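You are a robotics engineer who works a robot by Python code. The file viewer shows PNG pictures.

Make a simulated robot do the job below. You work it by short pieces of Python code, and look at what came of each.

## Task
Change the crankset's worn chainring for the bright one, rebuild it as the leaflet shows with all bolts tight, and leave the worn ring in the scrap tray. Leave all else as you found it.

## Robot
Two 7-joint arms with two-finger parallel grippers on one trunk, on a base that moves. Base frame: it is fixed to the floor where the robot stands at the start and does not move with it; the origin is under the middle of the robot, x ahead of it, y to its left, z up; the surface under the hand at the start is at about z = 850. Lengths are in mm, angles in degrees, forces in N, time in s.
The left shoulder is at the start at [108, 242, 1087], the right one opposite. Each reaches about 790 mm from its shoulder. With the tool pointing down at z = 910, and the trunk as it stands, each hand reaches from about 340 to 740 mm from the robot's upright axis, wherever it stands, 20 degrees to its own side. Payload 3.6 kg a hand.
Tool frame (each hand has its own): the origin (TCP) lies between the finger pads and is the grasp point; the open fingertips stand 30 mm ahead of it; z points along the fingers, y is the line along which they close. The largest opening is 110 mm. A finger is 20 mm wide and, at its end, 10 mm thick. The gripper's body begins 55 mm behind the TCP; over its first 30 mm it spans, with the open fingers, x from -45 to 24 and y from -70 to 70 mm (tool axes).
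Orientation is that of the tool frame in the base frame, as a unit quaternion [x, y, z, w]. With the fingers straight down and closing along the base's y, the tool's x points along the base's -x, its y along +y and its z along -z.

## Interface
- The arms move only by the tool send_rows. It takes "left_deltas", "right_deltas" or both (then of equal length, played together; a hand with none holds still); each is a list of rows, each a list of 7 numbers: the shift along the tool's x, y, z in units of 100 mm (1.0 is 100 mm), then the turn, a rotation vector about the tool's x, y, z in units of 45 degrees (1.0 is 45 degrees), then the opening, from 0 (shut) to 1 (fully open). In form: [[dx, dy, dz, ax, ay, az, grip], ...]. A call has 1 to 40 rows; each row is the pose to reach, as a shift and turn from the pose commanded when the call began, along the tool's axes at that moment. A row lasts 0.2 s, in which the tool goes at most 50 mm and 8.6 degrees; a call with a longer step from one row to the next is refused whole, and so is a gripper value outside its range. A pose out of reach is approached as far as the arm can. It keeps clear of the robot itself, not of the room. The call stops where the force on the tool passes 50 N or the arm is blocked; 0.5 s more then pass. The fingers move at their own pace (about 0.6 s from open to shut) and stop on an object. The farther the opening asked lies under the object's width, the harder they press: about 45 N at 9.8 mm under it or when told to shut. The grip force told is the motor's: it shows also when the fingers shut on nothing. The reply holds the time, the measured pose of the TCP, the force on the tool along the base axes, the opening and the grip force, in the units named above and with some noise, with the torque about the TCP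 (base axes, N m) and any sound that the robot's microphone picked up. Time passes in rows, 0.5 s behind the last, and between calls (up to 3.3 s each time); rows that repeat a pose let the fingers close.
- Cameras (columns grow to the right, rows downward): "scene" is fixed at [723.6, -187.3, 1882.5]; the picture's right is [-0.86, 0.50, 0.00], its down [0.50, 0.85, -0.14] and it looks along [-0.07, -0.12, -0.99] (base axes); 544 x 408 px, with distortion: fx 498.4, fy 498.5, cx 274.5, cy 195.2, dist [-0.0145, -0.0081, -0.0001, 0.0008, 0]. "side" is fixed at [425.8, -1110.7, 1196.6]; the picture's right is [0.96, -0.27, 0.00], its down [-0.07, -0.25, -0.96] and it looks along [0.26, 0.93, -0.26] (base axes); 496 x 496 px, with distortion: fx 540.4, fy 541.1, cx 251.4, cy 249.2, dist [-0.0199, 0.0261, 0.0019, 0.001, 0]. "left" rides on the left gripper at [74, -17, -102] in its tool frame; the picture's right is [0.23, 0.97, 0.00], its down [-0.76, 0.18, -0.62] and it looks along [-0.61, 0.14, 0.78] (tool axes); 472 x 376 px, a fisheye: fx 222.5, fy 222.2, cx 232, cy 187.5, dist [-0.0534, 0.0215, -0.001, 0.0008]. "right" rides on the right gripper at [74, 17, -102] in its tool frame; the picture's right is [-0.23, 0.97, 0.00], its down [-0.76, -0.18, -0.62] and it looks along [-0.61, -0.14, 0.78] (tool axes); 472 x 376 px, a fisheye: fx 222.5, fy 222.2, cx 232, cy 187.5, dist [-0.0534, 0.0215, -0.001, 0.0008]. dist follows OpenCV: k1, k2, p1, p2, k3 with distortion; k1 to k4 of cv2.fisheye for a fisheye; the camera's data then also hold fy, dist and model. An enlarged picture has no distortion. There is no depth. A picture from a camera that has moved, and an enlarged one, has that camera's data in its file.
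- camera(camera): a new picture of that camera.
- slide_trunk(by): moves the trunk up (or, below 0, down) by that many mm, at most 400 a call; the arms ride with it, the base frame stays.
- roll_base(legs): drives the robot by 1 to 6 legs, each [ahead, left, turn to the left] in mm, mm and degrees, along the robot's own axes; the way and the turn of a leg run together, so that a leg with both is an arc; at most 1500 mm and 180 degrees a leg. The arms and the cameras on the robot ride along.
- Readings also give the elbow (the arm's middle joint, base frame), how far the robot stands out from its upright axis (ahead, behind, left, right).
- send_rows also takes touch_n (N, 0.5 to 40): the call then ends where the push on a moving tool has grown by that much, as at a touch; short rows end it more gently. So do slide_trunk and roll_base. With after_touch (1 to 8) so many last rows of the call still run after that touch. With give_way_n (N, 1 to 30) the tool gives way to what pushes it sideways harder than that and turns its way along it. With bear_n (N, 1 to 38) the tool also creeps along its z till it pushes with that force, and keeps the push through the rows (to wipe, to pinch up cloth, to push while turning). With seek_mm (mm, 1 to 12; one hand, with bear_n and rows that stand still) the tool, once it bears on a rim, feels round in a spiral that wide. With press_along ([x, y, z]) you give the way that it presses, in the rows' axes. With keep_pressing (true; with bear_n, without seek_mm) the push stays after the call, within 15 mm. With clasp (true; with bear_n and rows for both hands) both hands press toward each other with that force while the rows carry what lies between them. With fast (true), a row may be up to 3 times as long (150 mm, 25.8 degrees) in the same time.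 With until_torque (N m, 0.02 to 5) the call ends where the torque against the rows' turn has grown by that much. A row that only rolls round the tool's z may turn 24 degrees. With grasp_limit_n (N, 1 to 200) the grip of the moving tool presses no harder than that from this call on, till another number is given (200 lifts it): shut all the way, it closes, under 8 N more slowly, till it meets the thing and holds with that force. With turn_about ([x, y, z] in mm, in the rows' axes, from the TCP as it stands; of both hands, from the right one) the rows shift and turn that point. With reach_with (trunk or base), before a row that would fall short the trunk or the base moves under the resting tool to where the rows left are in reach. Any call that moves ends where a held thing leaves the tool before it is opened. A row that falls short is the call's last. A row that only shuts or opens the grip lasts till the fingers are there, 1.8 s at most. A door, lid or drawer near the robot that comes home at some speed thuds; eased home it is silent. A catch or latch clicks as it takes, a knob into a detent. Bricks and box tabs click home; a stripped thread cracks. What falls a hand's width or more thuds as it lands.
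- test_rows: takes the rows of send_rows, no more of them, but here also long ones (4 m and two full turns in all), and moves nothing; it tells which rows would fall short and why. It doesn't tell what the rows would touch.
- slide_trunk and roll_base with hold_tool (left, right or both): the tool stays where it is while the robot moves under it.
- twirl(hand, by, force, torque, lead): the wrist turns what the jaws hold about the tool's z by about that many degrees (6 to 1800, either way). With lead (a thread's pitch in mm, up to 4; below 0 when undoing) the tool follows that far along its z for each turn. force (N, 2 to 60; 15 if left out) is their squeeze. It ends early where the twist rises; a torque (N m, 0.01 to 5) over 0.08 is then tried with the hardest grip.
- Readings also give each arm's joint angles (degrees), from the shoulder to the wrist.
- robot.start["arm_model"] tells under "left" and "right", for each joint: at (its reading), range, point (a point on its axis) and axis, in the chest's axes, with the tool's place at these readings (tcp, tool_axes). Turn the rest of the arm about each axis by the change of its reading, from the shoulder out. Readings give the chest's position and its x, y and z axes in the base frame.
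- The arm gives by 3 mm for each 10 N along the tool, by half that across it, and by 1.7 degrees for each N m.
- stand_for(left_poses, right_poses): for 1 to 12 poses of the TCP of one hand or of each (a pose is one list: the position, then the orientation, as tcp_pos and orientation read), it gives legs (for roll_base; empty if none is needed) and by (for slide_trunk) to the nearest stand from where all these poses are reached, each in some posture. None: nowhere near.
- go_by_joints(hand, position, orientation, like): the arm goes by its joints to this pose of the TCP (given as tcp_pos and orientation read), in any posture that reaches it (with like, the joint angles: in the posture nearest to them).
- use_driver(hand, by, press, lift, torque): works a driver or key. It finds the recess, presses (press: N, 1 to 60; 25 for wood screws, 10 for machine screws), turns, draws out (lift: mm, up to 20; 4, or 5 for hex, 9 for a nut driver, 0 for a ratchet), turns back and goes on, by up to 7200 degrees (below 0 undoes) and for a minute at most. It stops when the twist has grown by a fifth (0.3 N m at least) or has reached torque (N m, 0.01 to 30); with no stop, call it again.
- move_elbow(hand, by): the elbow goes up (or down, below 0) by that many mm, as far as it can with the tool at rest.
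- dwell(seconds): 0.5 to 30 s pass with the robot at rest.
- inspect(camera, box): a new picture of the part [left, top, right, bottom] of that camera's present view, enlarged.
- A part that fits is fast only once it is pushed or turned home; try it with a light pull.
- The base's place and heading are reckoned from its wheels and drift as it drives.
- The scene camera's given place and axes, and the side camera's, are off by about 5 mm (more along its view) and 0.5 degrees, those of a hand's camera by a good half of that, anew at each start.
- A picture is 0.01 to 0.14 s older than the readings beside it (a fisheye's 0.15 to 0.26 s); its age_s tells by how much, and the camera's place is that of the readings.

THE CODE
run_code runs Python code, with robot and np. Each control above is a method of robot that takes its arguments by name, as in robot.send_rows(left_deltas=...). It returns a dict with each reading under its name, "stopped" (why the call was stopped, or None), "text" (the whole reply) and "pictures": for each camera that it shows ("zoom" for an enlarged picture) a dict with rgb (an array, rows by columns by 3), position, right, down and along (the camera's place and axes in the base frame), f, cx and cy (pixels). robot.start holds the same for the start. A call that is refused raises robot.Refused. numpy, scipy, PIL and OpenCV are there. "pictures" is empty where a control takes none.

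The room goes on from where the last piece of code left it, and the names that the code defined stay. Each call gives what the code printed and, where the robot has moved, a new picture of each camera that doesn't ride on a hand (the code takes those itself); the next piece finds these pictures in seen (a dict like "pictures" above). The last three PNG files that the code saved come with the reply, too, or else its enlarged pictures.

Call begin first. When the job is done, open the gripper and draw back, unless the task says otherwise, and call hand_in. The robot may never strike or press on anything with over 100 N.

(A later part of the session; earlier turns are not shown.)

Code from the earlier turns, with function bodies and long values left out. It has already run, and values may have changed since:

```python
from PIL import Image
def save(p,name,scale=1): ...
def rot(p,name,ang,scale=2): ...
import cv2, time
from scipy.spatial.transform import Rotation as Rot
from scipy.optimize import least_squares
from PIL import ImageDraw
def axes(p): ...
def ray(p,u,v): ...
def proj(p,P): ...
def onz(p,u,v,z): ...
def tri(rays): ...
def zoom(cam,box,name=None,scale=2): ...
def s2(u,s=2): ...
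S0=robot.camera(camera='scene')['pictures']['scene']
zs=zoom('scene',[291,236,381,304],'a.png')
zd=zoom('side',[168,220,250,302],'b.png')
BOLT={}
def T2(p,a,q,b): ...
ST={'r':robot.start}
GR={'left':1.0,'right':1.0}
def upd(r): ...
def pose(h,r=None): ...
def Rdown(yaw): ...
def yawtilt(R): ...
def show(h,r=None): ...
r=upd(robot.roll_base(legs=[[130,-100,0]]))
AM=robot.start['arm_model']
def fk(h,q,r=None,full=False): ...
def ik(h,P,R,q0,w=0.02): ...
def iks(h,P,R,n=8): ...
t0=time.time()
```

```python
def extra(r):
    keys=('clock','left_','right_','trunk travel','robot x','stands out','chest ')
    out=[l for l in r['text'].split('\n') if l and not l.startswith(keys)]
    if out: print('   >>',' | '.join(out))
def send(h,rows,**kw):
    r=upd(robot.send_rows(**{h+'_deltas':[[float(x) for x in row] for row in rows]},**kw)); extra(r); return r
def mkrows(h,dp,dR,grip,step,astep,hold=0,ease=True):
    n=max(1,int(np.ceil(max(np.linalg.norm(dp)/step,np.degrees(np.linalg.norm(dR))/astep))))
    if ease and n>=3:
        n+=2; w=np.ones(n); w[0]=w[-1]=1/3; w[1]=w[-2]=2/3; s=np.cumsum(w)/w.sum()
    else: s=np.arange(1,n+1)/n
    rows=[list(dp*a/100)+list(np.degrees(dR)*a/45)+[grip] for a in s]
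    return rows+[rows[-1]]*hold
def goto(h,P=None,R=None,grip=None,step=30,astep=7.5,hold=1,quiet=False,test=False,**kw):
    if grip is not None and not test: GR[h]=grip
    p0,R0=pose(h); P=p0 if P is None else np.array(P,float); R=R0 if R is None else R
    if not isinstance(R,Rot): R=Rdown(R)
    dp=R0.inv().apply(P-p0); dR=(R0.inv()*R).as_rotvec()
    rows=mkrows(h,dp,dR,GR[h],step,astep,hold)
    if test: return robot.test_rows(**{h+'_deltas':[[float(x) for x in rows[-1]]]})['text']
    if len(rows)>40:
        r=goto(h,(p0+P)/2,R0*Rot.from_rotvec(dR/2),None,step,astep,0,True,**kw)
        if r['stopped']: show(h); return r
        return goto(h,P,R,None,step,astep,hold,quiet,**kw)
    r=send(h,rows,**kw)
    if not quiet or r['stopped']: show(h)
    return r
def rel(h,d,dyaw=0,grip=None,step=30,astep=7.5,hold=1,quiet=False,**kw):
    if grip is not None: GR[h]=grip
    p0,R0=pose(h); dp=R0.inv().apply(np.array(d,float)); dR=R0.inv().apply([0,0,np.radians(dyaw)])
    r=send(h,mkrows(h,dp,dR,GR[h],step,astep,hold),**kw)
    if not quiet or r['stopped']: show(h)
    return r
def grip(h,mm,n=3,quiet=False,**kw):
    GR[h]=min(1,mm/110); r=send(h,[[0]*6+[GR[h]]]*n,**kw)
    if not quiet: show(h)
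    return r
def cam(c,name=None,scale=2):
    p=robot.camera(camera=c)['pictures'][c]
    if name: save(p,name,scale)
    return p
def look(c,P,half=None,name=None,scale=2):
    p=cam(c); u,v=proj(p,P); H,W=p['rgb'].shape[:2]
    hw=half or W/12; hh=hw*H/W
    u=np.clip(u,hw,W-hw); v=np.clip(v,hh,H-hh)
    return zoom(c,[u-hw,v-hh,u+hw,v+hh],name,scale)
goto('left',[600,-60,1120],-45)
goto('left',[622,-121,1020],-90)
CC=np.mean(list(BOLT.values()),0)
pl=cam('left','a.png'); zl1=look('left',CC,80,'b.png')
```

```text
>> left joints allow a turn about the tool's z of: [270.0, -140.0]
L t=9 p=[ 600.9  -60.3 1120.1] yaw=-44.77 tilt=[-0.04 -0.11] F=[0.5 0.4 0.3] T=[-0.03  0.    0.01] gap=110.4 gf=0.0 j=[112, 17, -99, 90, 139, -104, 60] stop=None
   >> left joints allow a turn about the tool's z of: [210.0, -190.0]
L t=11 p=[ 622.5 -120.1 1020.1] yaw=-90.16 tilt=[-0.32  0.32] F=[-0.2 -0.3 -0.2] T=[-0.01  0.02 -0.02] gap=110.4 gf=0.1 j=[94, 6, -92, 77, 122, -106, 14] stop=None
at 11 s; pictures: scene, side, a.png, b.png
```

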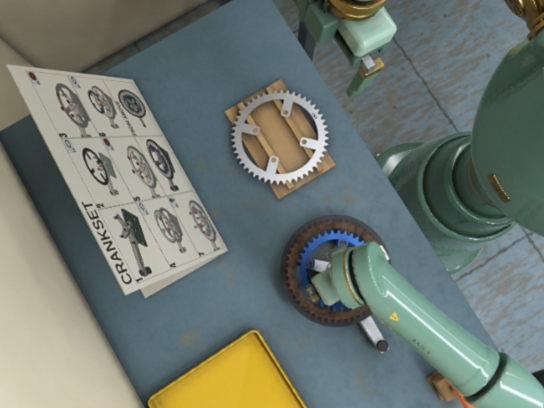

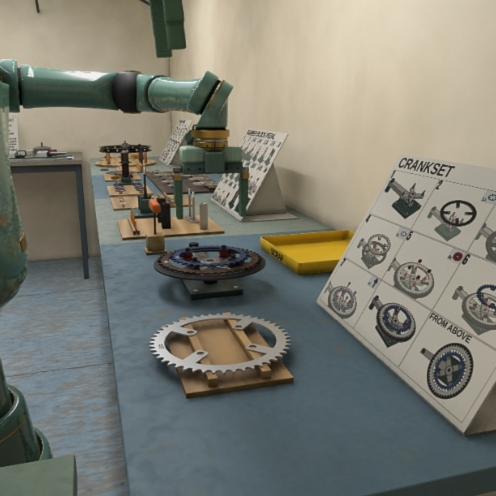

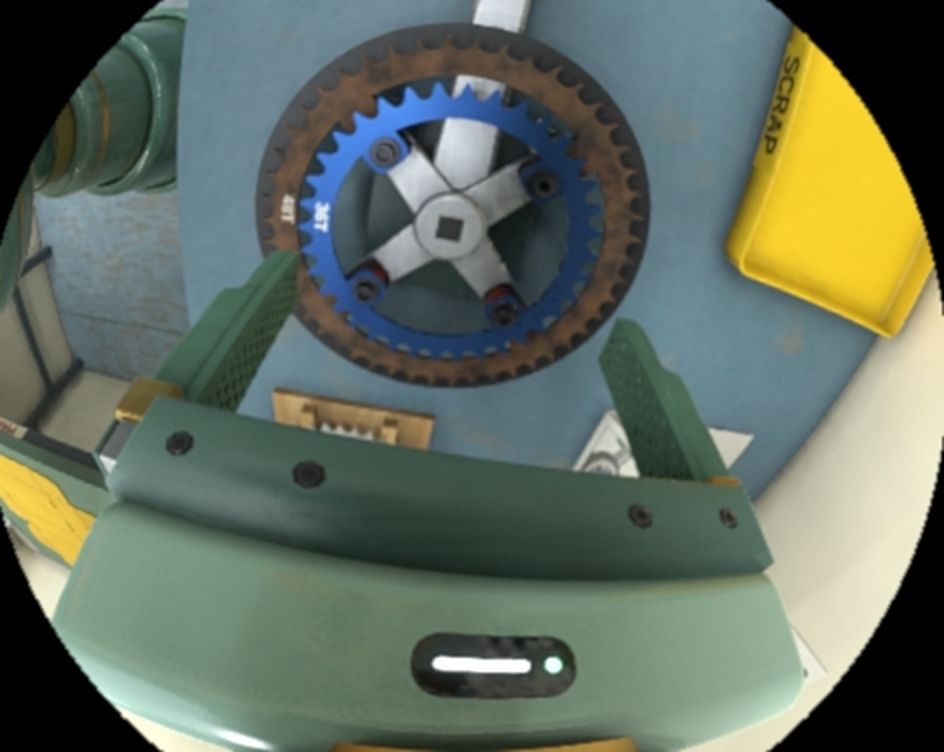

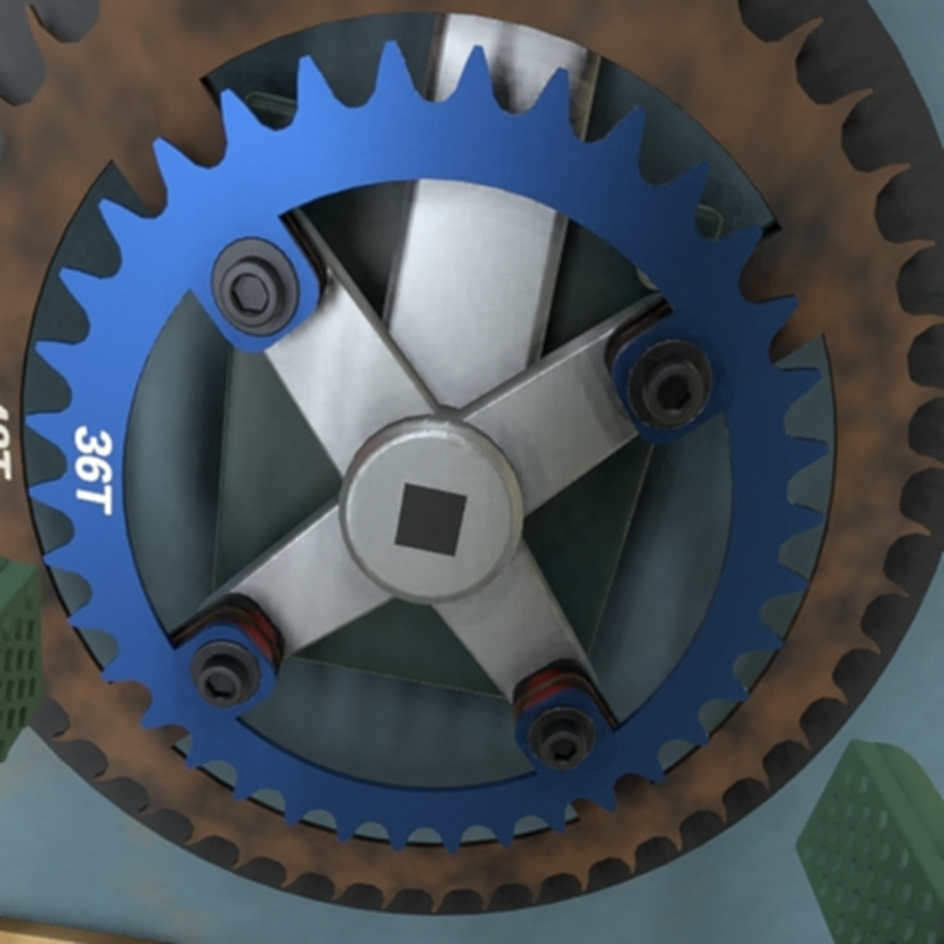

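```python
from scipy.ndimage import map_coordinates, gaussian_filter
def gray(p): return p['rgb'].astype(float).mean(2)
def edge_pts(img,pts,nrm,w=6,sign=0):
    out=[];st=[]
    ts=np.arange(-w,w+.01,0.25)
    for c,n in zip(pts,nrm):
        xy=c[None]+ts[:,None]*n[None]
        if img.ndim==2:
            v=map_coordinates(img,[xy[:,1],xy[:,0]],order=1,mode='nearest'); g=np.gradient(v)*4
            g=g*sign if sign else np.abs(g)
        else:
            v=np.array([map_coordinates(img[...,k],[xy[:,1],xy[:,0]],order=1,mode='nearest') for k in range(3)]); g=np.linalg.norm(np.gradient(v,axis=1),axis=0)*4
        i=int(np.argmax(g)); lo=max(0,i-6); hi=min(len(ts),i+7); ww=np.clip(g[lo:hi]-0.5*g[i],0,None)
        t=(ts[lo:hi]*ww).sum()/max(ww.sum(),1e-9); out.append(c+t*n); st.append(g[i])
    return np.array(out),np.array(st)
def find_square(p,C):
    g=gaussian_filter(gray(p),0.8); c=proj(p,C); s=np.linalg.norm(proj(p,C+[10,0,0])-c)
    best=None
    for th in np.arange(50,170,10):
        n,lab,stt,cen=cv2.connectedComponentsWithStats((g<th).astype(np.uint8))
        for i in range(1,n):
            a=stt[i,4]
            if 0.4*s*s<a<1.5*s*s and np.linalg.norm(cen[i]-c)<2.0*s:
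                cnt=max(cv2.findContours((lab==i).astype(np.uint8),cv2.RETR_EXTERNAL,cv2.CHAIN_APPROX_NONE)[0],key=len)
                ap=cv2.approxPolyDP(cnt,0.12*s,True)
                if len(ap)==4 and cv2.isContourConvex(ap) and abs(cv2.contourArea(ap)/a-1)<0.2: best=ap[:,0].astype(float)
        if best is not None: break
    if best is None: return None
    q=best
    for it in range(2):
        lines=[]; m=q.mean(0)
        for i in range(4):
            a,b=q[i],q[(i+1)%4]; d=(b-a)/np.linalg.norm(b-a); n=np.array([d[1],-d[0]]); n*=np.sign(n@((a+b)/2-m))
            pts=np.array([a+(b-a)*t for t in np.linspace(.18,.82,20)]); e,_=edge_pts(g,pts,[n]*20,5,1)
            mu=e.mean(0); nn=np.linalg.svd(e-mu)[2][1]; lines.append((nn,nn@mu))
        q=np.array([np.linalg.solve([lines[i-1][0],lines[i][0]],[lines[i-1][1],lines[i][1]]) for i in range(4)])
    W=np.array([onz(p,*u,C[2]) for u in q]); W-=W.mean(0); return q[np.argsort(np.arctan2(W[:,1],W[:,0]))]
SQ,e=tri([ray(zs,s2(545),s2(408)),ray(zd,s2(507),s2(487))]); print(SQ,e)
q=find_square(zs,SQ); print(q,[onz(zs,*u,SQ[2]) for u in q])
VIEWS={'left':[],'right':[]}
def calview(h):
    z=look(h,SQ); q=find_square(z,SQ); zw=look(h,CC,100); P,R=pose(h)
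    VIEWS[h].append(dict(z=z,q=q,zw=zw,P=P,R=R))
    print('   sq',None if q is None else np.mean([onz(z,*u,SQ[2]) for u in q],0))
calview('left')
def Rt(yaw,tx=0,ty=0): return Rot.from_euler('xy',[tx,ty],degrees=True)*Rdown(yaw)
for P,R in [([622,-121,975],Rt(-90)),([590,-150,990],Rt(-90)),([650,-90,990],Rt(-130)),([622,-121,990],Rt(-180)),([600,-100,985],Rt(-140,-15,-10)),([622,-100,990],Rt(-45)),([640,-121,990],Rt(0)),([622,-140,1000],Rt(-45,15,-10)),([622,-121,1020],Rt(-90))]:
    r=goto('left',P,R,hold=3)
    if r['stopped']: break
    calview('left')
```

```text
[ 622.56 -120.73  899.39] [np.float64(0.6662953387021403), np.float64(0.6662953387018322)]
[[278.39 176.44]
 [244.98 197.18]
 [266.02 231.47]
 [299.47 210.7 ]] [array([ 616.93, -127.38,  899.39]), array([ 629.76, -127.15,  899.39]), array([ 629.57, -114.31,  899.39]), array([ 616.75, -114.53,  899.39])]
   sq None
   >> left joints allow a turn about the tool's z of: [190.0, -190.0]
L t=12 p=[ 621.8 -122.7  972.7] yaw=-90.00 tilt=[ 0.   -0.16] F=[-0.5 -0.2  0. ] T=[ 0.01 -0.02 -0.01] gap=110.4 gf=0.1 j=[88, 5, -93, 75, 115, -102, 12] stop=None
   sq None
   >> left joints allow a turn about the tool's z of: [210.0, -190.0]
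L t=13 p=[ 588.4 -150.2  992.3] yaw=-90.00 tilt=[0.24 0.08] F=[ 0.  -0.2  0.3] T=[ 0.01 -0.03  0.02] gap=110.4 gf=0.1 j=[91, 2, -94, 80, 117, -102, 20] stop=None
   sq None
   >> left joints allow a turn about the tool's z of: [150.0, -240.0]
L t=16 p=[651.4 -89.  990.4] yaw=-130.10 tilt=[-0.06 -0.15] F=[0.1 1.  0.8] T=[0.   0.02 0.  ] gap=110.4 gf=0.0 j=[86, 8, -85, 72, 115, -109, -32] stop=None
   sq [ 613.05 -125.49  899.39]
   >> left joints allow a turn about the tool's z of: [110.0, -280.0]
L t=18 p=[ 622.9 -120.6  988.8] yaw=-179.77 tilt=[-0.11  0.11] F=[ 0.3  0.4 -1.1] T=[ 0.01  0.   -0.02] gap=110.4 gf=0.1 j=[82, 5, -81, 75, 113, -116, -72] stop=None
   sq [ 613.54 -121.25  899.39]
   >> left joints allow a turn about the tool's z of: [130.0, -210.0]
L t=20 p=[ 599.8 -100.6  986.1] yaw=-141.72 tilt=[  9.67 -14.96] F=[ 0.5 -0.1  0. ] T=[-0.02  0.01  0.01] gap=110.4 gf=0.0 j=[75, 20, -78, 100, 95, -97, -36] stop=None
   sq [ 615.27 -124.51  899.39]
   >> left joints allow a turn about the tool's z of: [250.0, -150.0]
L t=24 p=[621.4 -99.1 989.5] yaw=-44.67 tilt=[0.15 0.06] F=[ 0.2 -0.1  0. ] T=[ 0.    0.   -0.01] gap=110.4 gf=0.0 j=[88, 9, -90, 80, 116, -105, 59] stop=None
   sq None
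   >> left joints allow a turn about the tool's z of: [280.0, -100.0]
L t=27 p=[ 638.7 -122.4  990.1] yaw=-0.46 tilt=[-0.11  0.12] F=[-0.9  0.9  0.4] T=[ 0.02 -0.01  0.  ] gap=110.4 gf=0.1 j=[92, 3, -96, 70, 119, -100, 97] stop=None
   sq None
   >> left joints allow a turn about the tool's z of: [260.0, -130.0]
L t=29 p=[ 624.4 -138.6 1000.8] yaw=-43.02 tilt=[ 9.84 14.59] F=[-0.8 -0.3  0.3] T=[0.   0.04 0.04] gap=110.4 gf=0.1 j=[94, -5, -99, 71, 116, -114, 71] stop=None
   sq [ 640.34 -123.3   899.39]
   >> left joints allow a turn about the tool's z of: [210.0, -190.0]
L t=32 p=[ 621.1 -122.7 1020.5] yaw=-89.92 tilt=[-0.24  0.08] F=[-0.5 -0.4 -0.2] T=[ 0.02  0.03 -0.01] gap=110.4 gf=0.1 j=[88, 5, -84, 76, 119, -115, 18] stop=None
   sq None
at 32 s; pictures: scene, side, 086_zoom.png, 089_zoom.png, 091_zoom.png
```

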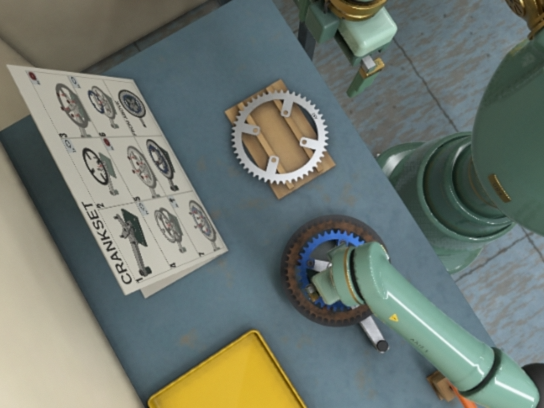

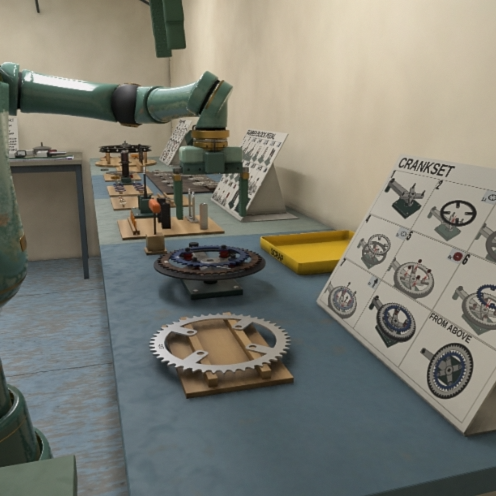

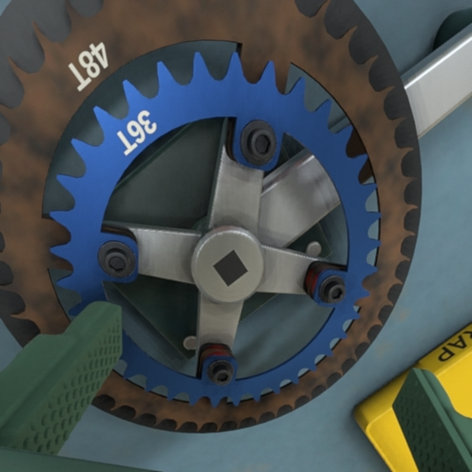

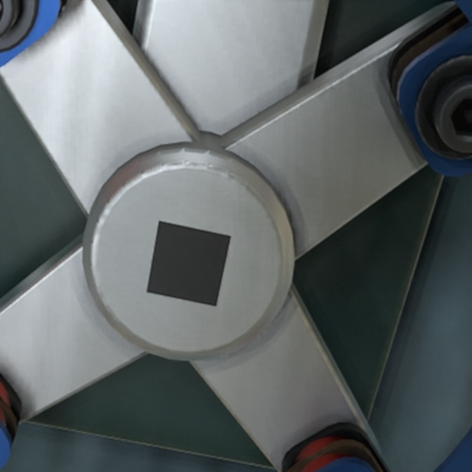

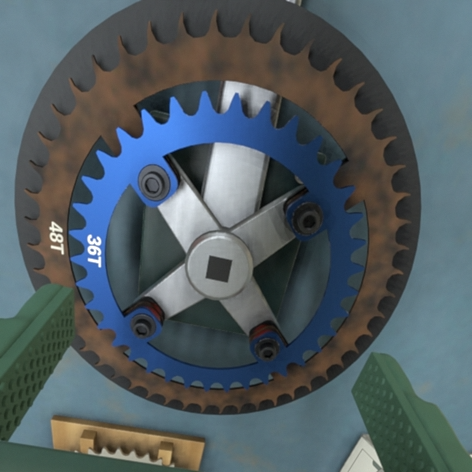

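```python
import inspect as _i
def find_square(p,C):
    g=gaussian_filter(gray(p),0.8); c=proj(p,C); s=np.sqrt(abs(np.cross(proj(p,C+[12.7,0,0])-c,proj(p,C+[0,12.7,0])-c)))
    best=None
    for th in np.arange(50,170,6):
        n,lab,stt,cen=cv2.connectedComponentsWithStats((g<th).astype(np.uint8))
        for i in range(1,n):
            a=stt[i,4]
            if 0.7*s*s<a<1.4*s*s and np.linalg.norm(cen[i]-c)<1.4*s:
                cnt=max(cv2.findContours((lab==i).astype(np.uint8),cv2.RETR_EXTERNAL,cv2.CHAIN_APPROX_NONE)[0],key=len)
                ap=cv2.approxPolyDP(cnt,0.12*s,True)
                if len(ap)==4 and cv2.isContourConvex(ap) and abs(cv2.contourArea(ap)/a-1)<0.2: best=ap[:,0].astype(float)
        if best is not None: break
    if best is None: return None
    q=best
    for it in range(2):
        lines=[]; m=q.mean(0)
        for i in range(4):
            a,b=q[i],q[(i+1)%4]; d=(b-a)/np.linalg.norm(b-a); n=np.array([d[1],-d[0]]); n*=np.sign(n@((a+b)/2-m))
            pts=np.array([a+(b-a)*t for t in np.linspace(.18,.82,20)]); e,_=edge_pts(g,pts,[n]*20,4,1)
            mu=e.mean(0); nn=np.linalg.svd(e-mu)[2][1]; lines.append((nn,nn@mu))
        q=np.array([np.linalg.solve([lines[i-1][0],lines[i][0]],[lines[i-1][1],lines[i][1]]) for i in range(4)])
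    W=np.array([onz(p,*u,C[2]) for u in q]); W-=W.mean(0); return q[np.argsort(np.arctan2(W[:,1],W[:,0]))]
for v in VIEWS['left']:
    v['q']=find_square(v['z'],SQ); print(None if v['q'] is None else np.mean([onz(v['z'],*u,SQ[2]) for u in v['q']],0))
ok=[v for v in VIEWS['left'] if v['q'] is not None]
for k in range(4):
    P,e=tri([ray(v['z'],*v['q'][k]) for v in ok]); print(P,np.round(e,2))
def corr(p,P,R,x):
    # apply hand-eye correction x (dt tool frame mm, drot tool frame deg)
    q=dict(p); dR=(R*Rot.from_rotvec(np.radians(x[3:6]))*R.inv()).as_matrix(); A=dR@axes(p)
    q['position']=np.array(p['position'])+R.apply(x[:3]); q['right'],q['down'],q['along']=A.T; return q
def sqpts(y): 
    a=np.radians(y[3]); Rz=np.array([[np.cos(a),-np.sin(a)],[np.sin(a),np.cos(a)]]); c=np.array([[-1,-1],[1,-1],[1,1],[-1,1]])*y[4]/2
    return np.c_[c@Rz.T+y[:2],np.full(4,y[2])]
def res(x):
    out=[]
    for v in ok:
        p=corr(v['z'],v['P'],v['R'],x[:6]); W=sqpts(x[6:]); d=np.linalg.norm(W.mean(0)-p['position'])
        out+=list(((proj(p,W)-v['q'])*d/p['f']).ravel())
    return np.r_[np.array(out)/0.3,x[:3]/3,x[3:6]/0.3]
s=least_squares(res,np.r_[np.zeros(6),SQ,1,12.7]); print(s.x); print((s.fun[:-6]*0.3).reshape(-1,4,2).mean(1)); print(np.sqrt(np.diag(np.linalg.inv(s.jac.T@s.jac))))
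```

```text
[ 615.37 -125.63  899.39]
[ 616.34 -126.1   899.39]
[ 618.5  -123.93  899.39]
[ 613.05 -125.49  899.39]
[ 613.54 -121.25  899.39]
[ 615.27 -124.51  899.39]
[ 616.85 -125.96  899.39]
[ 618.95 -124.64  899.39]
[ 640.34 -123.3   899.39]
[ 614.48 -125.01  899.39]
[ 611.17 -126.84  913.76] [ 2.51  1.96  2.05  2.49  2.29  4.27  4.77  5.54 16.44  3.48]
[ 623.58 -128.78  909.71] [ 2.23  1.62  1.43  2.31  2.4   3.88  3.3   2.94 15.88  3.24]
[ 623.05 -113.92  912.63] [ 2.23  1.45  1.52  1.96  2.16  3.57  4.22  5.47 12.97  3.06]
[ 610.97 -115.07  912.63] [ 2.56  2.1   1.96  2.59  2.03  4.44  4.45  4.75 17.52  3.59]
[  -1.45    1.78  -13.15   -0.95    0.64    1.07  619.3  -120.7   925.34    0.14   12.49]
[[  0.49   0.51]
 [  0.52   0.82]
 [ -0.11  -0.46]
 [ -0.4    1.54]
 [ -2.76  -0.29]
 [  5.3    1.31]
 [  1.25   5.23]
 [  0.18   4.78]
 [ -5.54 -13.88]
 [  1.33   1.38]]
[0.51 0.57 0.57 0.16 0.15 0.12 0.07 0.07 0.37 0.32 0.07]
at 32 s; pictures: none, as the robot has not moved
```

```python
ims=[]
for v in VIEWS['left']:
    im=Image.fromarray(v['z']['rgb']); d=ImageDraw.Draw(im); d.polygon([tuple(x) for x in v['q']],outline=(255,0,0)); ims.append(np.array(im.resize((300,300))))
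Image.fromarray(np.vstack([np.hstack(ims[:5]),np.hstack(ims[5:])])).save('a.png')
ok=[v for i,v in enumerate(VIEWS['left']) if i!=8]
s=least_squares(res,np.r_[np.zeros(6),SQ,1,12.7]); print(s.x); print((s.fun[:-6]*0.3).reshape(-1,4,2).mean(1)); print(np.sqrt(np.diag(np.linalg.inv(s.jac.T@s.jac))))
for v in VIEWS['left']: print(v['R'].inv().apply(v['z']['position']-v['P']), v['z']['f'], v['z']['cx'], v['z']['cy'])
```

```text
[  -1.29   -0.42    5.98   -0.61   -0.05   -0.49  617.28 -122.83  903.62    1.56   12.75]
[[ 0.02 -0.66]
 [-0.35 -0.26]
 [-1.05  0.  ]
 [-0.55  0.29]
 [ 0.52 -0.63]
 [ 0.05  0.02]
 [-0.21  1.27]
 [ 0.71 -0.17]
 [ 0.85  0.17]]
[0.51 0.58 0.72 0.16 0.15 0.12 0.07 0.07 0.53 0.33 0.07]
[  73.23  -17.58 -101.99] 1190.8 233.0 678.8
[  74.51  -17.1  -104.01] 1224.3 232.9 591.3
[  74.45  -14.86 -102.66] 1109.9 -5.5 731.9
[  73.78  -16.76 -101.61] 1272.0 306.3 404.4
[  73.46  -17.41 -103.51] 1212.9 232.9 622.7
[  74.29  -18.2  -102.71] 1196.2 208.1 665.3
[  73.1   -16.84 -101.92] 1224.3 348.7 555.6
[  71.57  -16.47 -100.99] 1173.0 201.9 721.3
[  74.09  -16.92 -102.  ] 1167.7 348.7 707.8
[  75.37  -17.42 -101.32] 1205.5 223.5 684.6
at 32 s; pictures: a.png
```

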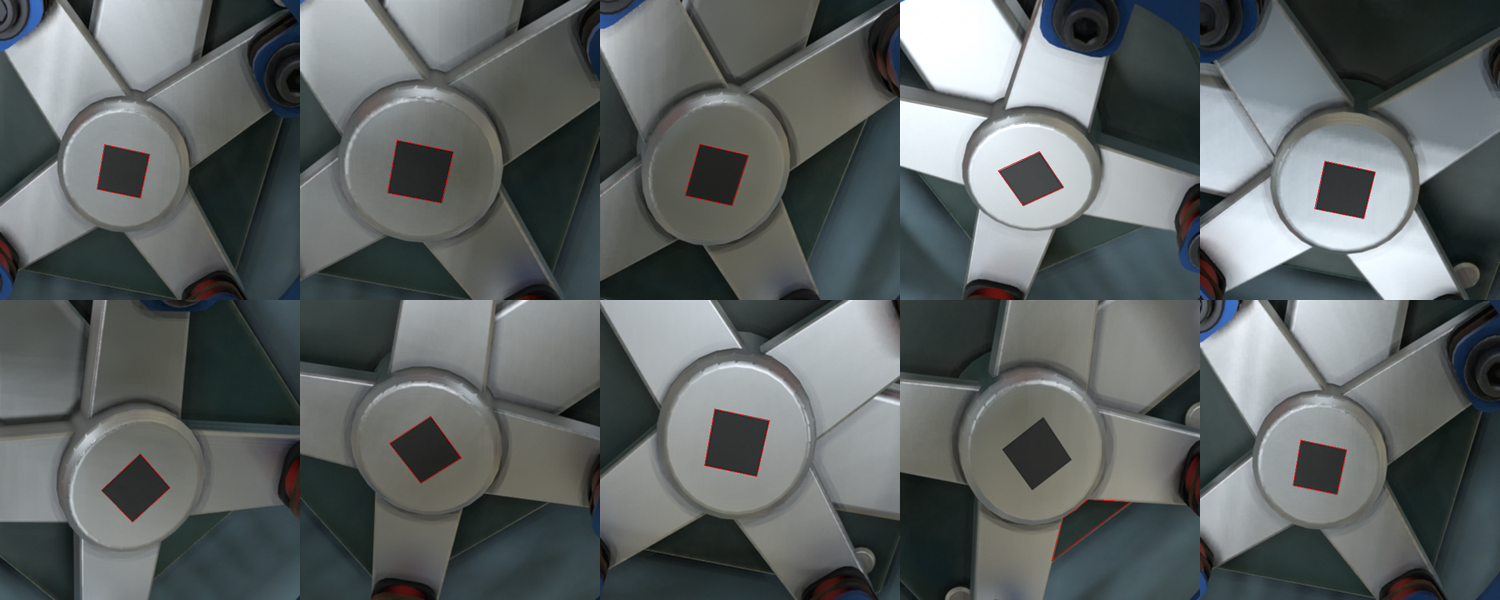

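```python
r=robot.camera(camera='left'); print(r.keys(), r['text'])
for i in range(3):
    r=upd(robot.dwell(seconds=0.5)); show('left'); p=cam('left'); P,R=pose('left'); print('   ',R.inv().apply(p['position']-P))
goto('left',[600,-121,1000],-90)
for i in range(5):
    p=cam('left'); P,R=pose('left'); print('   ',R.inv().apply(p['position']-P)); r=upd(robot.dwell(seconds=0.5)); show('left')
```

```text
dict_keys(['stopped', 'text', 'taken', 'pictures']) taken
L t=32 p=[ 621.  -122.8 1020.5] yaw=-89.92 tilt=[-0.24  0.08] F=[-0.4 -0.1 -0.4] T=[-0.01  0.01 -0.01] gap=110.4 gf=0.0 j=[88, 5, -84, 76, 119, -115, 18] stop=None
    [  75.47  -17.42 -101.32]
L t=33 p=[ 621.  -122.7 1020.5] yaw=-89.92 tilt=[-0.24  0.08] F=[ 0.4 -0.6 -0.4] T=[-0.03  0.04 -0.01] gap=110.4 gf=0.0 j=[88, 5, -84, 76, 119, -115, 18] stop=None
    [  75.37  -17.42 -101.32]
L t=33 p=[ 621.  -122.7 1020.5] yaw=-89.92 tilt=[-0.24  0.08] F=[ 0.2 -0.7  0.3] T=[ 0.   -0.01 -0.03] gap=110.4 gf=0.1 j=[88, 5, -84, 76, 119, -115, 18] stop=None
    [  75.47  -17.42 -101.32]
   >> left joints allow a turn about the tool's z of: [210.0, -190.0]
L t=34 p=[ 599.4 -119.3  999.4] yaw=-89.92 tilt=[-0.16 -0.  ] F=[ 0.4 -0.2 -0.1] T=[0.01 0.   0.  ] gap=110.4 gf=0.2 j=[85, 7, -85, 83, 116, -113, 22] stop=None
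    [  73.12  -16.29 -103.65]
L t=34 p=[ 599.4 -119.2  999.5] yaw=-89.92 tilt=[-0.24  0.08] F=[ 0.8  0.8 -0.3] T=[-0.02  0.01 -0.01] gap=110.4 gf=0.0 j=[85, 7, -85, 83, 116, -113, 22] stop=None
    [  73.27  -16.44 -103.53]
L t=35 p=[ 599.3 -119.3  999.5] yaw=-89.92 tilt=[-0.24  0.08] F=[ 0.5  0.3 -0.5] T=[-0.03 -0.02  0.05] gap=110.4 gf=0.1 j=[85, 7, -85, 83, 116, -113, 22] stop=None
    [  73.37  -16.34 -103.53]
L t=36 p=[ 599.4 -119.3  999.5] yaw=-89.92 tilt=[-0.24  0.08] F=[0.2 0.3 0.6] T=[ 0.03  0.01 -0.01] gap=110.4 gf=0.1 j=[85, 7, -85, 83, 116, -113, 22] stop=None
    [  73.37  -16.44 -103.53]
L t=36 p=[ 599.4 -119.2  999.5] yaw=-89.92 tilt=[-0.24  0.08] F=[ 0.4  0.6 -0.4] T=[ 0.01 -0.01 -0.02] gap=110.4 gf=0.0 j=[85, 7, -85, 83, 116, -113, 22] stop=None
    [  73.27  -16.44 -103.53]
L t=36 p=[ 599.4 -119.2  999.5] yaw=-89.92 tilt=[-0.24  0.08] F=[ 0.1  0.6 -0.2] T=[ 0.03  0.   -0.03] gap=110.4 gf=0.0 j=[85, 7, -85, 83, 116, -113, 22] stop=None
at 37 s; pictures: scene, side
```

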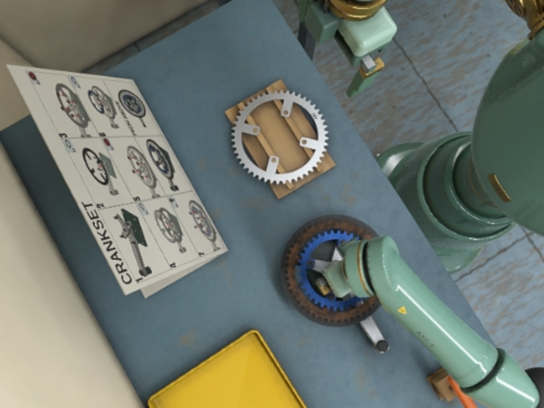

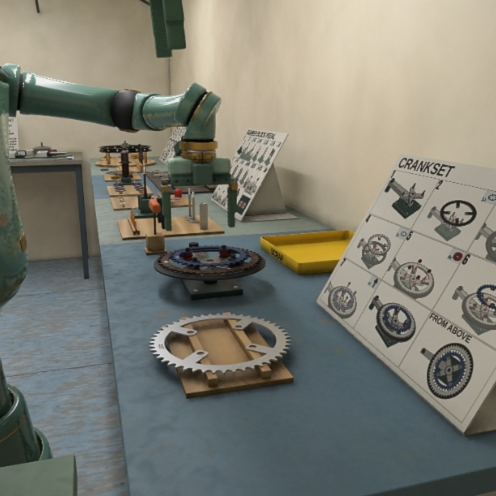

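```python
for v in VIEWS['left']:
    print(v['R'].inv().apply(axes(v['z']).T).ravel().round(4))
def res2(x,mode):
    out=[]
    for v in ok:
        z=dict(v['z'])
        if mode>=1: z['position']=v['P']+v['R'].apply([74,-17,-102])
        if mode==2:
            A0=np.mean([w['R'].inv().apply(axes(w['z']).T) for w in ok],0); z['right'],z['down'],z['along']=v['R'].apply(A0)
        p=corr(z,v['P'],v['R'],x[:6]); W=sqpts(x[6:]); d=np.linalg.norm(W.mean(0)-p['position'])
        out+=list(((proj(p,W)-v['q'])*d/p['f']).ravel())
    return np.r_[np.array(out)/0.3,x[:3]/3,x[3:6]/0.3]
for mode in (0,1,2):
    s=least_squares(res2,np.r_[np.zeros(6),SQ,1,12.7],args=(mode,)); print(mode,s.x,s.cost); print((s.fun[:-6]*0.3).reshape(-1,4,2).mean(1).ravel())
```

```text
[ 0.23  0.97 -0.   -0.76  0.18 -0.62 -0.61  0.14  0.78]
[ 0.23  0.97 -0.   -0.76  0.18 -0.62 -0.61  0.14  0.78]
[ 0.23  0.97 -0.   -0.76  0.18 -0.62 -0.61  0.14  0.78]
[ 0.23  0.97  0.   -0.76  0.18 -0.62 -0.61  0.14  0.78]
[ 0.23  0.97  0.   -0.76  0.18 -0.62 -0.61  0.14  0.78]
[ 0.23  0.97 -0.   -0.76  0.18 -0.62 -0.61  0.14  0.78]
[ 0.22  0.97  0.   -0.76  0.18 -0.62 -0.61  0.14  0.78]
[ 0.23  0.97  0.   -0.76  0.18 -0.62 -0.61  0.14  0.78]
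[ 0.23  0.97  0.   -0.76  0.18 -0.62 -0.61  0.14  0.78]
[ 0.23  0.97 -0.   -0.76  0.18 -0.62 -0.61  0.14  0.78]
0 [  -1.29   -0.42    5.98   -0.61   -0.05   -0.49  617.28 -122.83  903.62    1.56   12.75] 133.48168612838262
[ 0.02 -0.66 -0.35 -0.26 -1.05  0.   -0.55  0.29  0.52 -0.63  0.05  0.02 -0.21  1.27  0.71 -0.17  0.85  0.17]
1 [  -4.12    1.42   -2.46    0.05    1.01   -0.29  616.59 -123.57  906.32    1.46   12.97] 153.68169512623336
[-0.9   0.36 -0.87 -0.85  0.07  0.18  0.21 -0.1   0.96  0.16 -0.01 -0.04 -0.34  0.84  0.28  0.65  0.58 -1.19]
2 [  -2.69    1.27   -2.4    -0.09    0.65    0.03  616.45 -123.46  906.59    1.11   12.99] 143.2905678549151
[-0.67  0.59 -0.43 -1.09  0.31  0.    0.34 -0.36  0.78  0.4  -0.08  0.3  -0.79  0.53  0.1   0.74  0.44 -1.12]
at 37 s; pictures: none, as the robot has not moved
```

```python
def extra(r):
    keys=('clock','left_','right_','trunk travel','robot x','stands out','chest ','left joints allow','right joints allow')
    out=[l for l in r['text'].split('\n') if l and not l.startswith(keys)]
    if out: print('   >>',' | '.join(out))
SQ=np.array([617,-123.2,905.])
def meas():
    z=look('left',SQ); q=find_square(z,SQ); P,R=pose('left')
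    zz=dict(z); zz['position']=np.array([0,0,0.]); zz['right'],zz['down'],zz['along']=A0
    c=np.mean([onz(zz,*u,-196.5) for u in q],0)
    return -c[:2],P,z['position']
A0=axes(cam('left')).T
m0=meas(); cmd=np.zeros(3)
for d in [(1,0,0),(1,0,0),(0,1,0),(-1,0,0),(3,0,0),(0,-3,0),(10,0,0),(0,10,0),(-14,-8,0),(30,0,0),(-30,0,0),(0,-30,0),(0,30,0),(0.3,0,0),(0.3,0,0),(0,0.3,0)]:
    rel('left',d,quiet=True,hold=2); cmd+=d; m=meas()
    print(cmd,'true-cmd',m[0]-m0[0]-cmd[:2],'read-cmd',m[1]-m0[1]-cmd,'cam-cmd',m[2]-m0[2]-cmd,yawtilt(pose('left')[1])[1],np.round(ST['r']['chest position'],1))
```

```text
[1. 0. 0.] true-cmd [-0.43  0.13] read-cmd [-0.2 -1.3 -0.8] cam-cmd [ 0.8  0.4 -1.4] [-0.24  0.08] [ 167.9 -103.2 1242. ]
[2. 0. 0.] true-cmd [-0.89  0.2 ] read-cmd [-0.8 -1.5 -1.3] cam-cmd [ 0.2  0.2 -1.9] [-0.24  0.08] [ 167.9 -103.2 1242. ]
[2. 1. 0.] true-cmd [-0.76  0.2 ] read-cmd [ 0.3 -1.1 -1.4] cam-cmd [-0.2  0.6 -2. ] [-0.24  0.08] [ 167.9 -103.3 1242. ]
[1. 1. 0.] true-cmd [-0.61  1.05] read-cmd [-1.  -0.4 -0.5] cam-cmd [-0.2 -0.3 -2.6] [-0.24  0.08] [ 167.9 -103.3 1242. ]
[4. 1. 0.] true-cmd [-0.89  0.11] read-cmd [-1.1 -0.2 -1.3] cam-cmd [-1.2  0.2 -0.8] [-0.24  0.08] [ 167.8 -103.2 1242. ]
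[ 4. -2.  0.] true-cmd [-1.2   1.07] read-cmd [-0.8 -0.1 -2.7] cam-cmd [-0.2  0.1 -2.4] [-0.24  0.08] [ 169.2 -101.6 1239.8]
[14. -2.  0.] true-cmd [-1.29  0.49] read-cmd [-1.5  0.4 -0.7] cam-cmd [-1.1  0.3 -1.5] [-0.24  0.08] [ 169.1 -101.6 1239.9]
[14.  8.  0.] true-cmd [-0.84  1.77] read-cmd [-1.7 -0.9 -1.7] cam-cmd [-1.   0.3 -3. ] [-0.24  0.08] [ 169.2 -101.9 1239.8]
[0. 0. 0.] true-cmd [-1.32  1.43] read-cmd [ 0.3  2.3 -1.1] cam-cmd [-0.5  1.5 -1.6] [-0.16 -0.  ] [ 169.4 -101.5 1239.8]
[30.  0.  0.] true-cmd [-0.68  1.59] read-cmd [-0.3  0.8  0. ] cam-cmd [-1.9  1.4 -0.3] [-0.24  0.08] [ 169.1 -101.6 1239.9]
[0. 0. 0.] true-cmd [-1.13  2.18] read-cmd [-0.7  1.7  0.1] cam-cmd [-0.8  2.5 -0.8] [-0.16 -0.  ] [ 168.9 -101.5 1239.9]
[  0. -30.   0.] true-cmd [-0.8   0.88] read-cmd [-0.6 -1.1 -0.3] cam-cmd [-0.3 -0.7 -2. ] [-0.24  0.08] [ 169.2 -101.8 1239.9]
[0. 0. 0.] true-cmd [-1.3  -1.12] read-cmd [-1.6 -0.5 -0.6] cam-cmd [-0.9 -0.6 -1.2] [-0.24  0.08] [ 169.2 -101.3 1239.8]
[0.3 0.  0. ] true-cmd [-1.61  0.11] read-cmd [-1.9 -0.7 -0.7] cam-cmd [-1.1 -0.8 -1.2] [-0.24  0.08] [ 169.2 -101.6 1239.9]
[0.6 0.  0. ] true-cmd [-1.47 -0.04] read-cmd [-1.2 -1.  -1. ] cam-cmd [-1.  -1.1 -1.7] [-0.24  0.08] [ 169.2 -101.6 1239.9]
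[0.6 0.3 0. ] true-cmd [-1.52 -0.29] read-cmd [-1.2 -1.3 -1. ] cam-cmd [-1.  -1.4 -1.7] [-0.24  0.08] [ 169.2 -101.6 1239.8]
at 49 s; pictures: scene, side, 156_zoom.png, 159_zoom.png, 162_zoom.png
```

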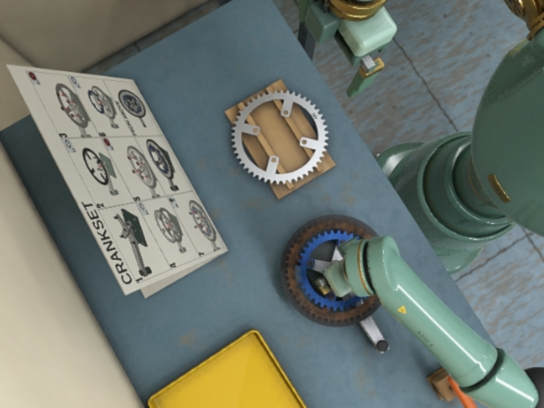

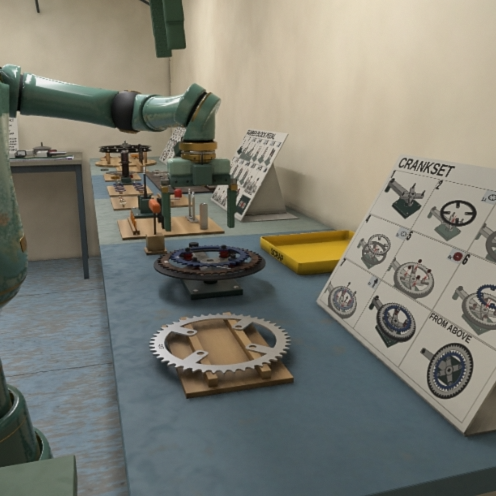

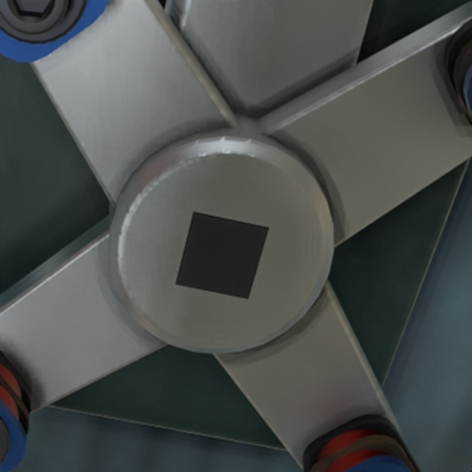

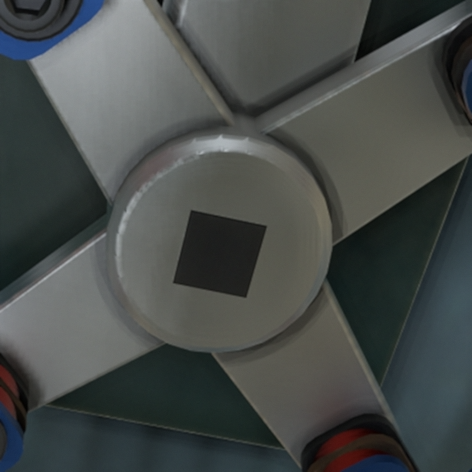

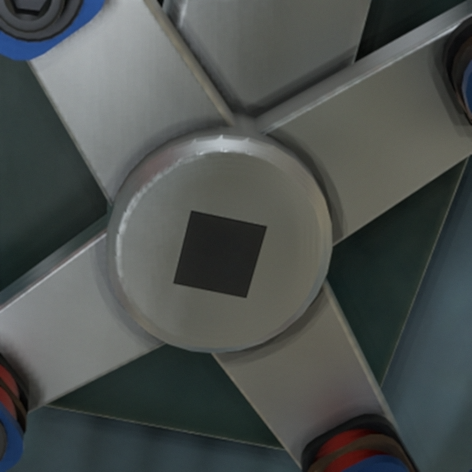

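```python
CMD={}
def cmdpose(h):
    return CMD.get(h) or pose(h)
def blend(h,P,R,g=0.3):
    p,Q=pose(h)
    if np.linalg.norm(p-P)>4 or (Q*R.inv()).magnitude()>0.03: CMD[h]=(p,Q); return
    CMD[h]=(P+g*(p-P),Rot.from_rotvec(g*(Q*R.inv()).as_rotvec())*R)
def goto(h,P=None,R=None,grip=None,step=30,astep=7.5,hold=1,quiet=False,test=False,g=0.25,**kw):
    if grip is not None and not test: GR[h]=grip
    p0,R0=cmdpose(h); P=p0 if P is None else np.array(P,float); R=R0 if R is None else R
    if not isinstance(R,Rot): R=Rdown(R)
    dp=R0.inv().apply(P-p0); dR=(R0.inv()*R).as_rotvec()
    rows=mkrows(h,dp,dR,GR[h],step,astep,hold)
    if test: return robot.test_rows(**{h+'_deltas':[[float(x) for x in rows[-1]]]})['text']
    if len(rows)>40:
        r=goto(h,(p0+P)/2,R0*Rot.from_rotvec(dR/2),None,step,astep,0,True,g=0,**kw)
        if r['stopped']: return r
        return goto(h,P,R,None,step,astep,hold,quiet,g=g,**kw)
    r=send(h,rows,**kw)
    if r['stopped'] or 'bear_n' in kw or 'give_way_n' in kw: CMD[h]=pose(h)
    else: blend(h,P,R,g)
    if not quiet or r['stopped']: show(h)
    return r
def rel(h,d,dyaw=0,**kw):
    p0,R0=cmdpose(h); kw.setdefault('g',0.0)
    return goto(h,p0+np.array(d,float),Rot.from_euler('z',dyaw,degrees=True)*R0,**kw)
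goto('left',[580,0,1080],-90)
goto('left',[541,150,1050],-90)
KP=np.array([541,180,969.])
k1=look('left',KP,70,'a.png')
goto('left',[541,180,1020],-90)
k2=look('left',KP,70,'b.png')
k3=zoom('side',[115,160,197,242],'c.png')
```

```text
L t=51 p=[ 580.8    1.6 1081.1] yaw=-90.00 tilt=[-0.08 -0.08] F=[ 1.1 -0.5  0.5] T=[ 0.    0.   -0.03] gap=110.4 gf=0.1 j=[95, 30, -83, 103, 131, -119, 24] stop=None
L t=53 p=[ 543.2  151.9 1048.6] yaw=-90.08 tilt=[0.32 0.16] F=[-0.6 -0.2 -0.6] T=[0.02 0.02 0.01] gap=110.4 gf=0.1 j=[86, 58, -78, 120, 126, -118, 11] stop=None
L t=54 p=[ 541.   179.2 1019.2] yaw=-90.08 tilt=[0.32 0.16] F=[-0.3  0.8 -0.4] T=[-0.02 -0.01  0.  ] gap=110.4 gf=0.1 j=[80, 62, -77, 119, 120, -114, 3] stop=None
at 54 s; pictures: scene, side, a.png, b.png, c.png
```

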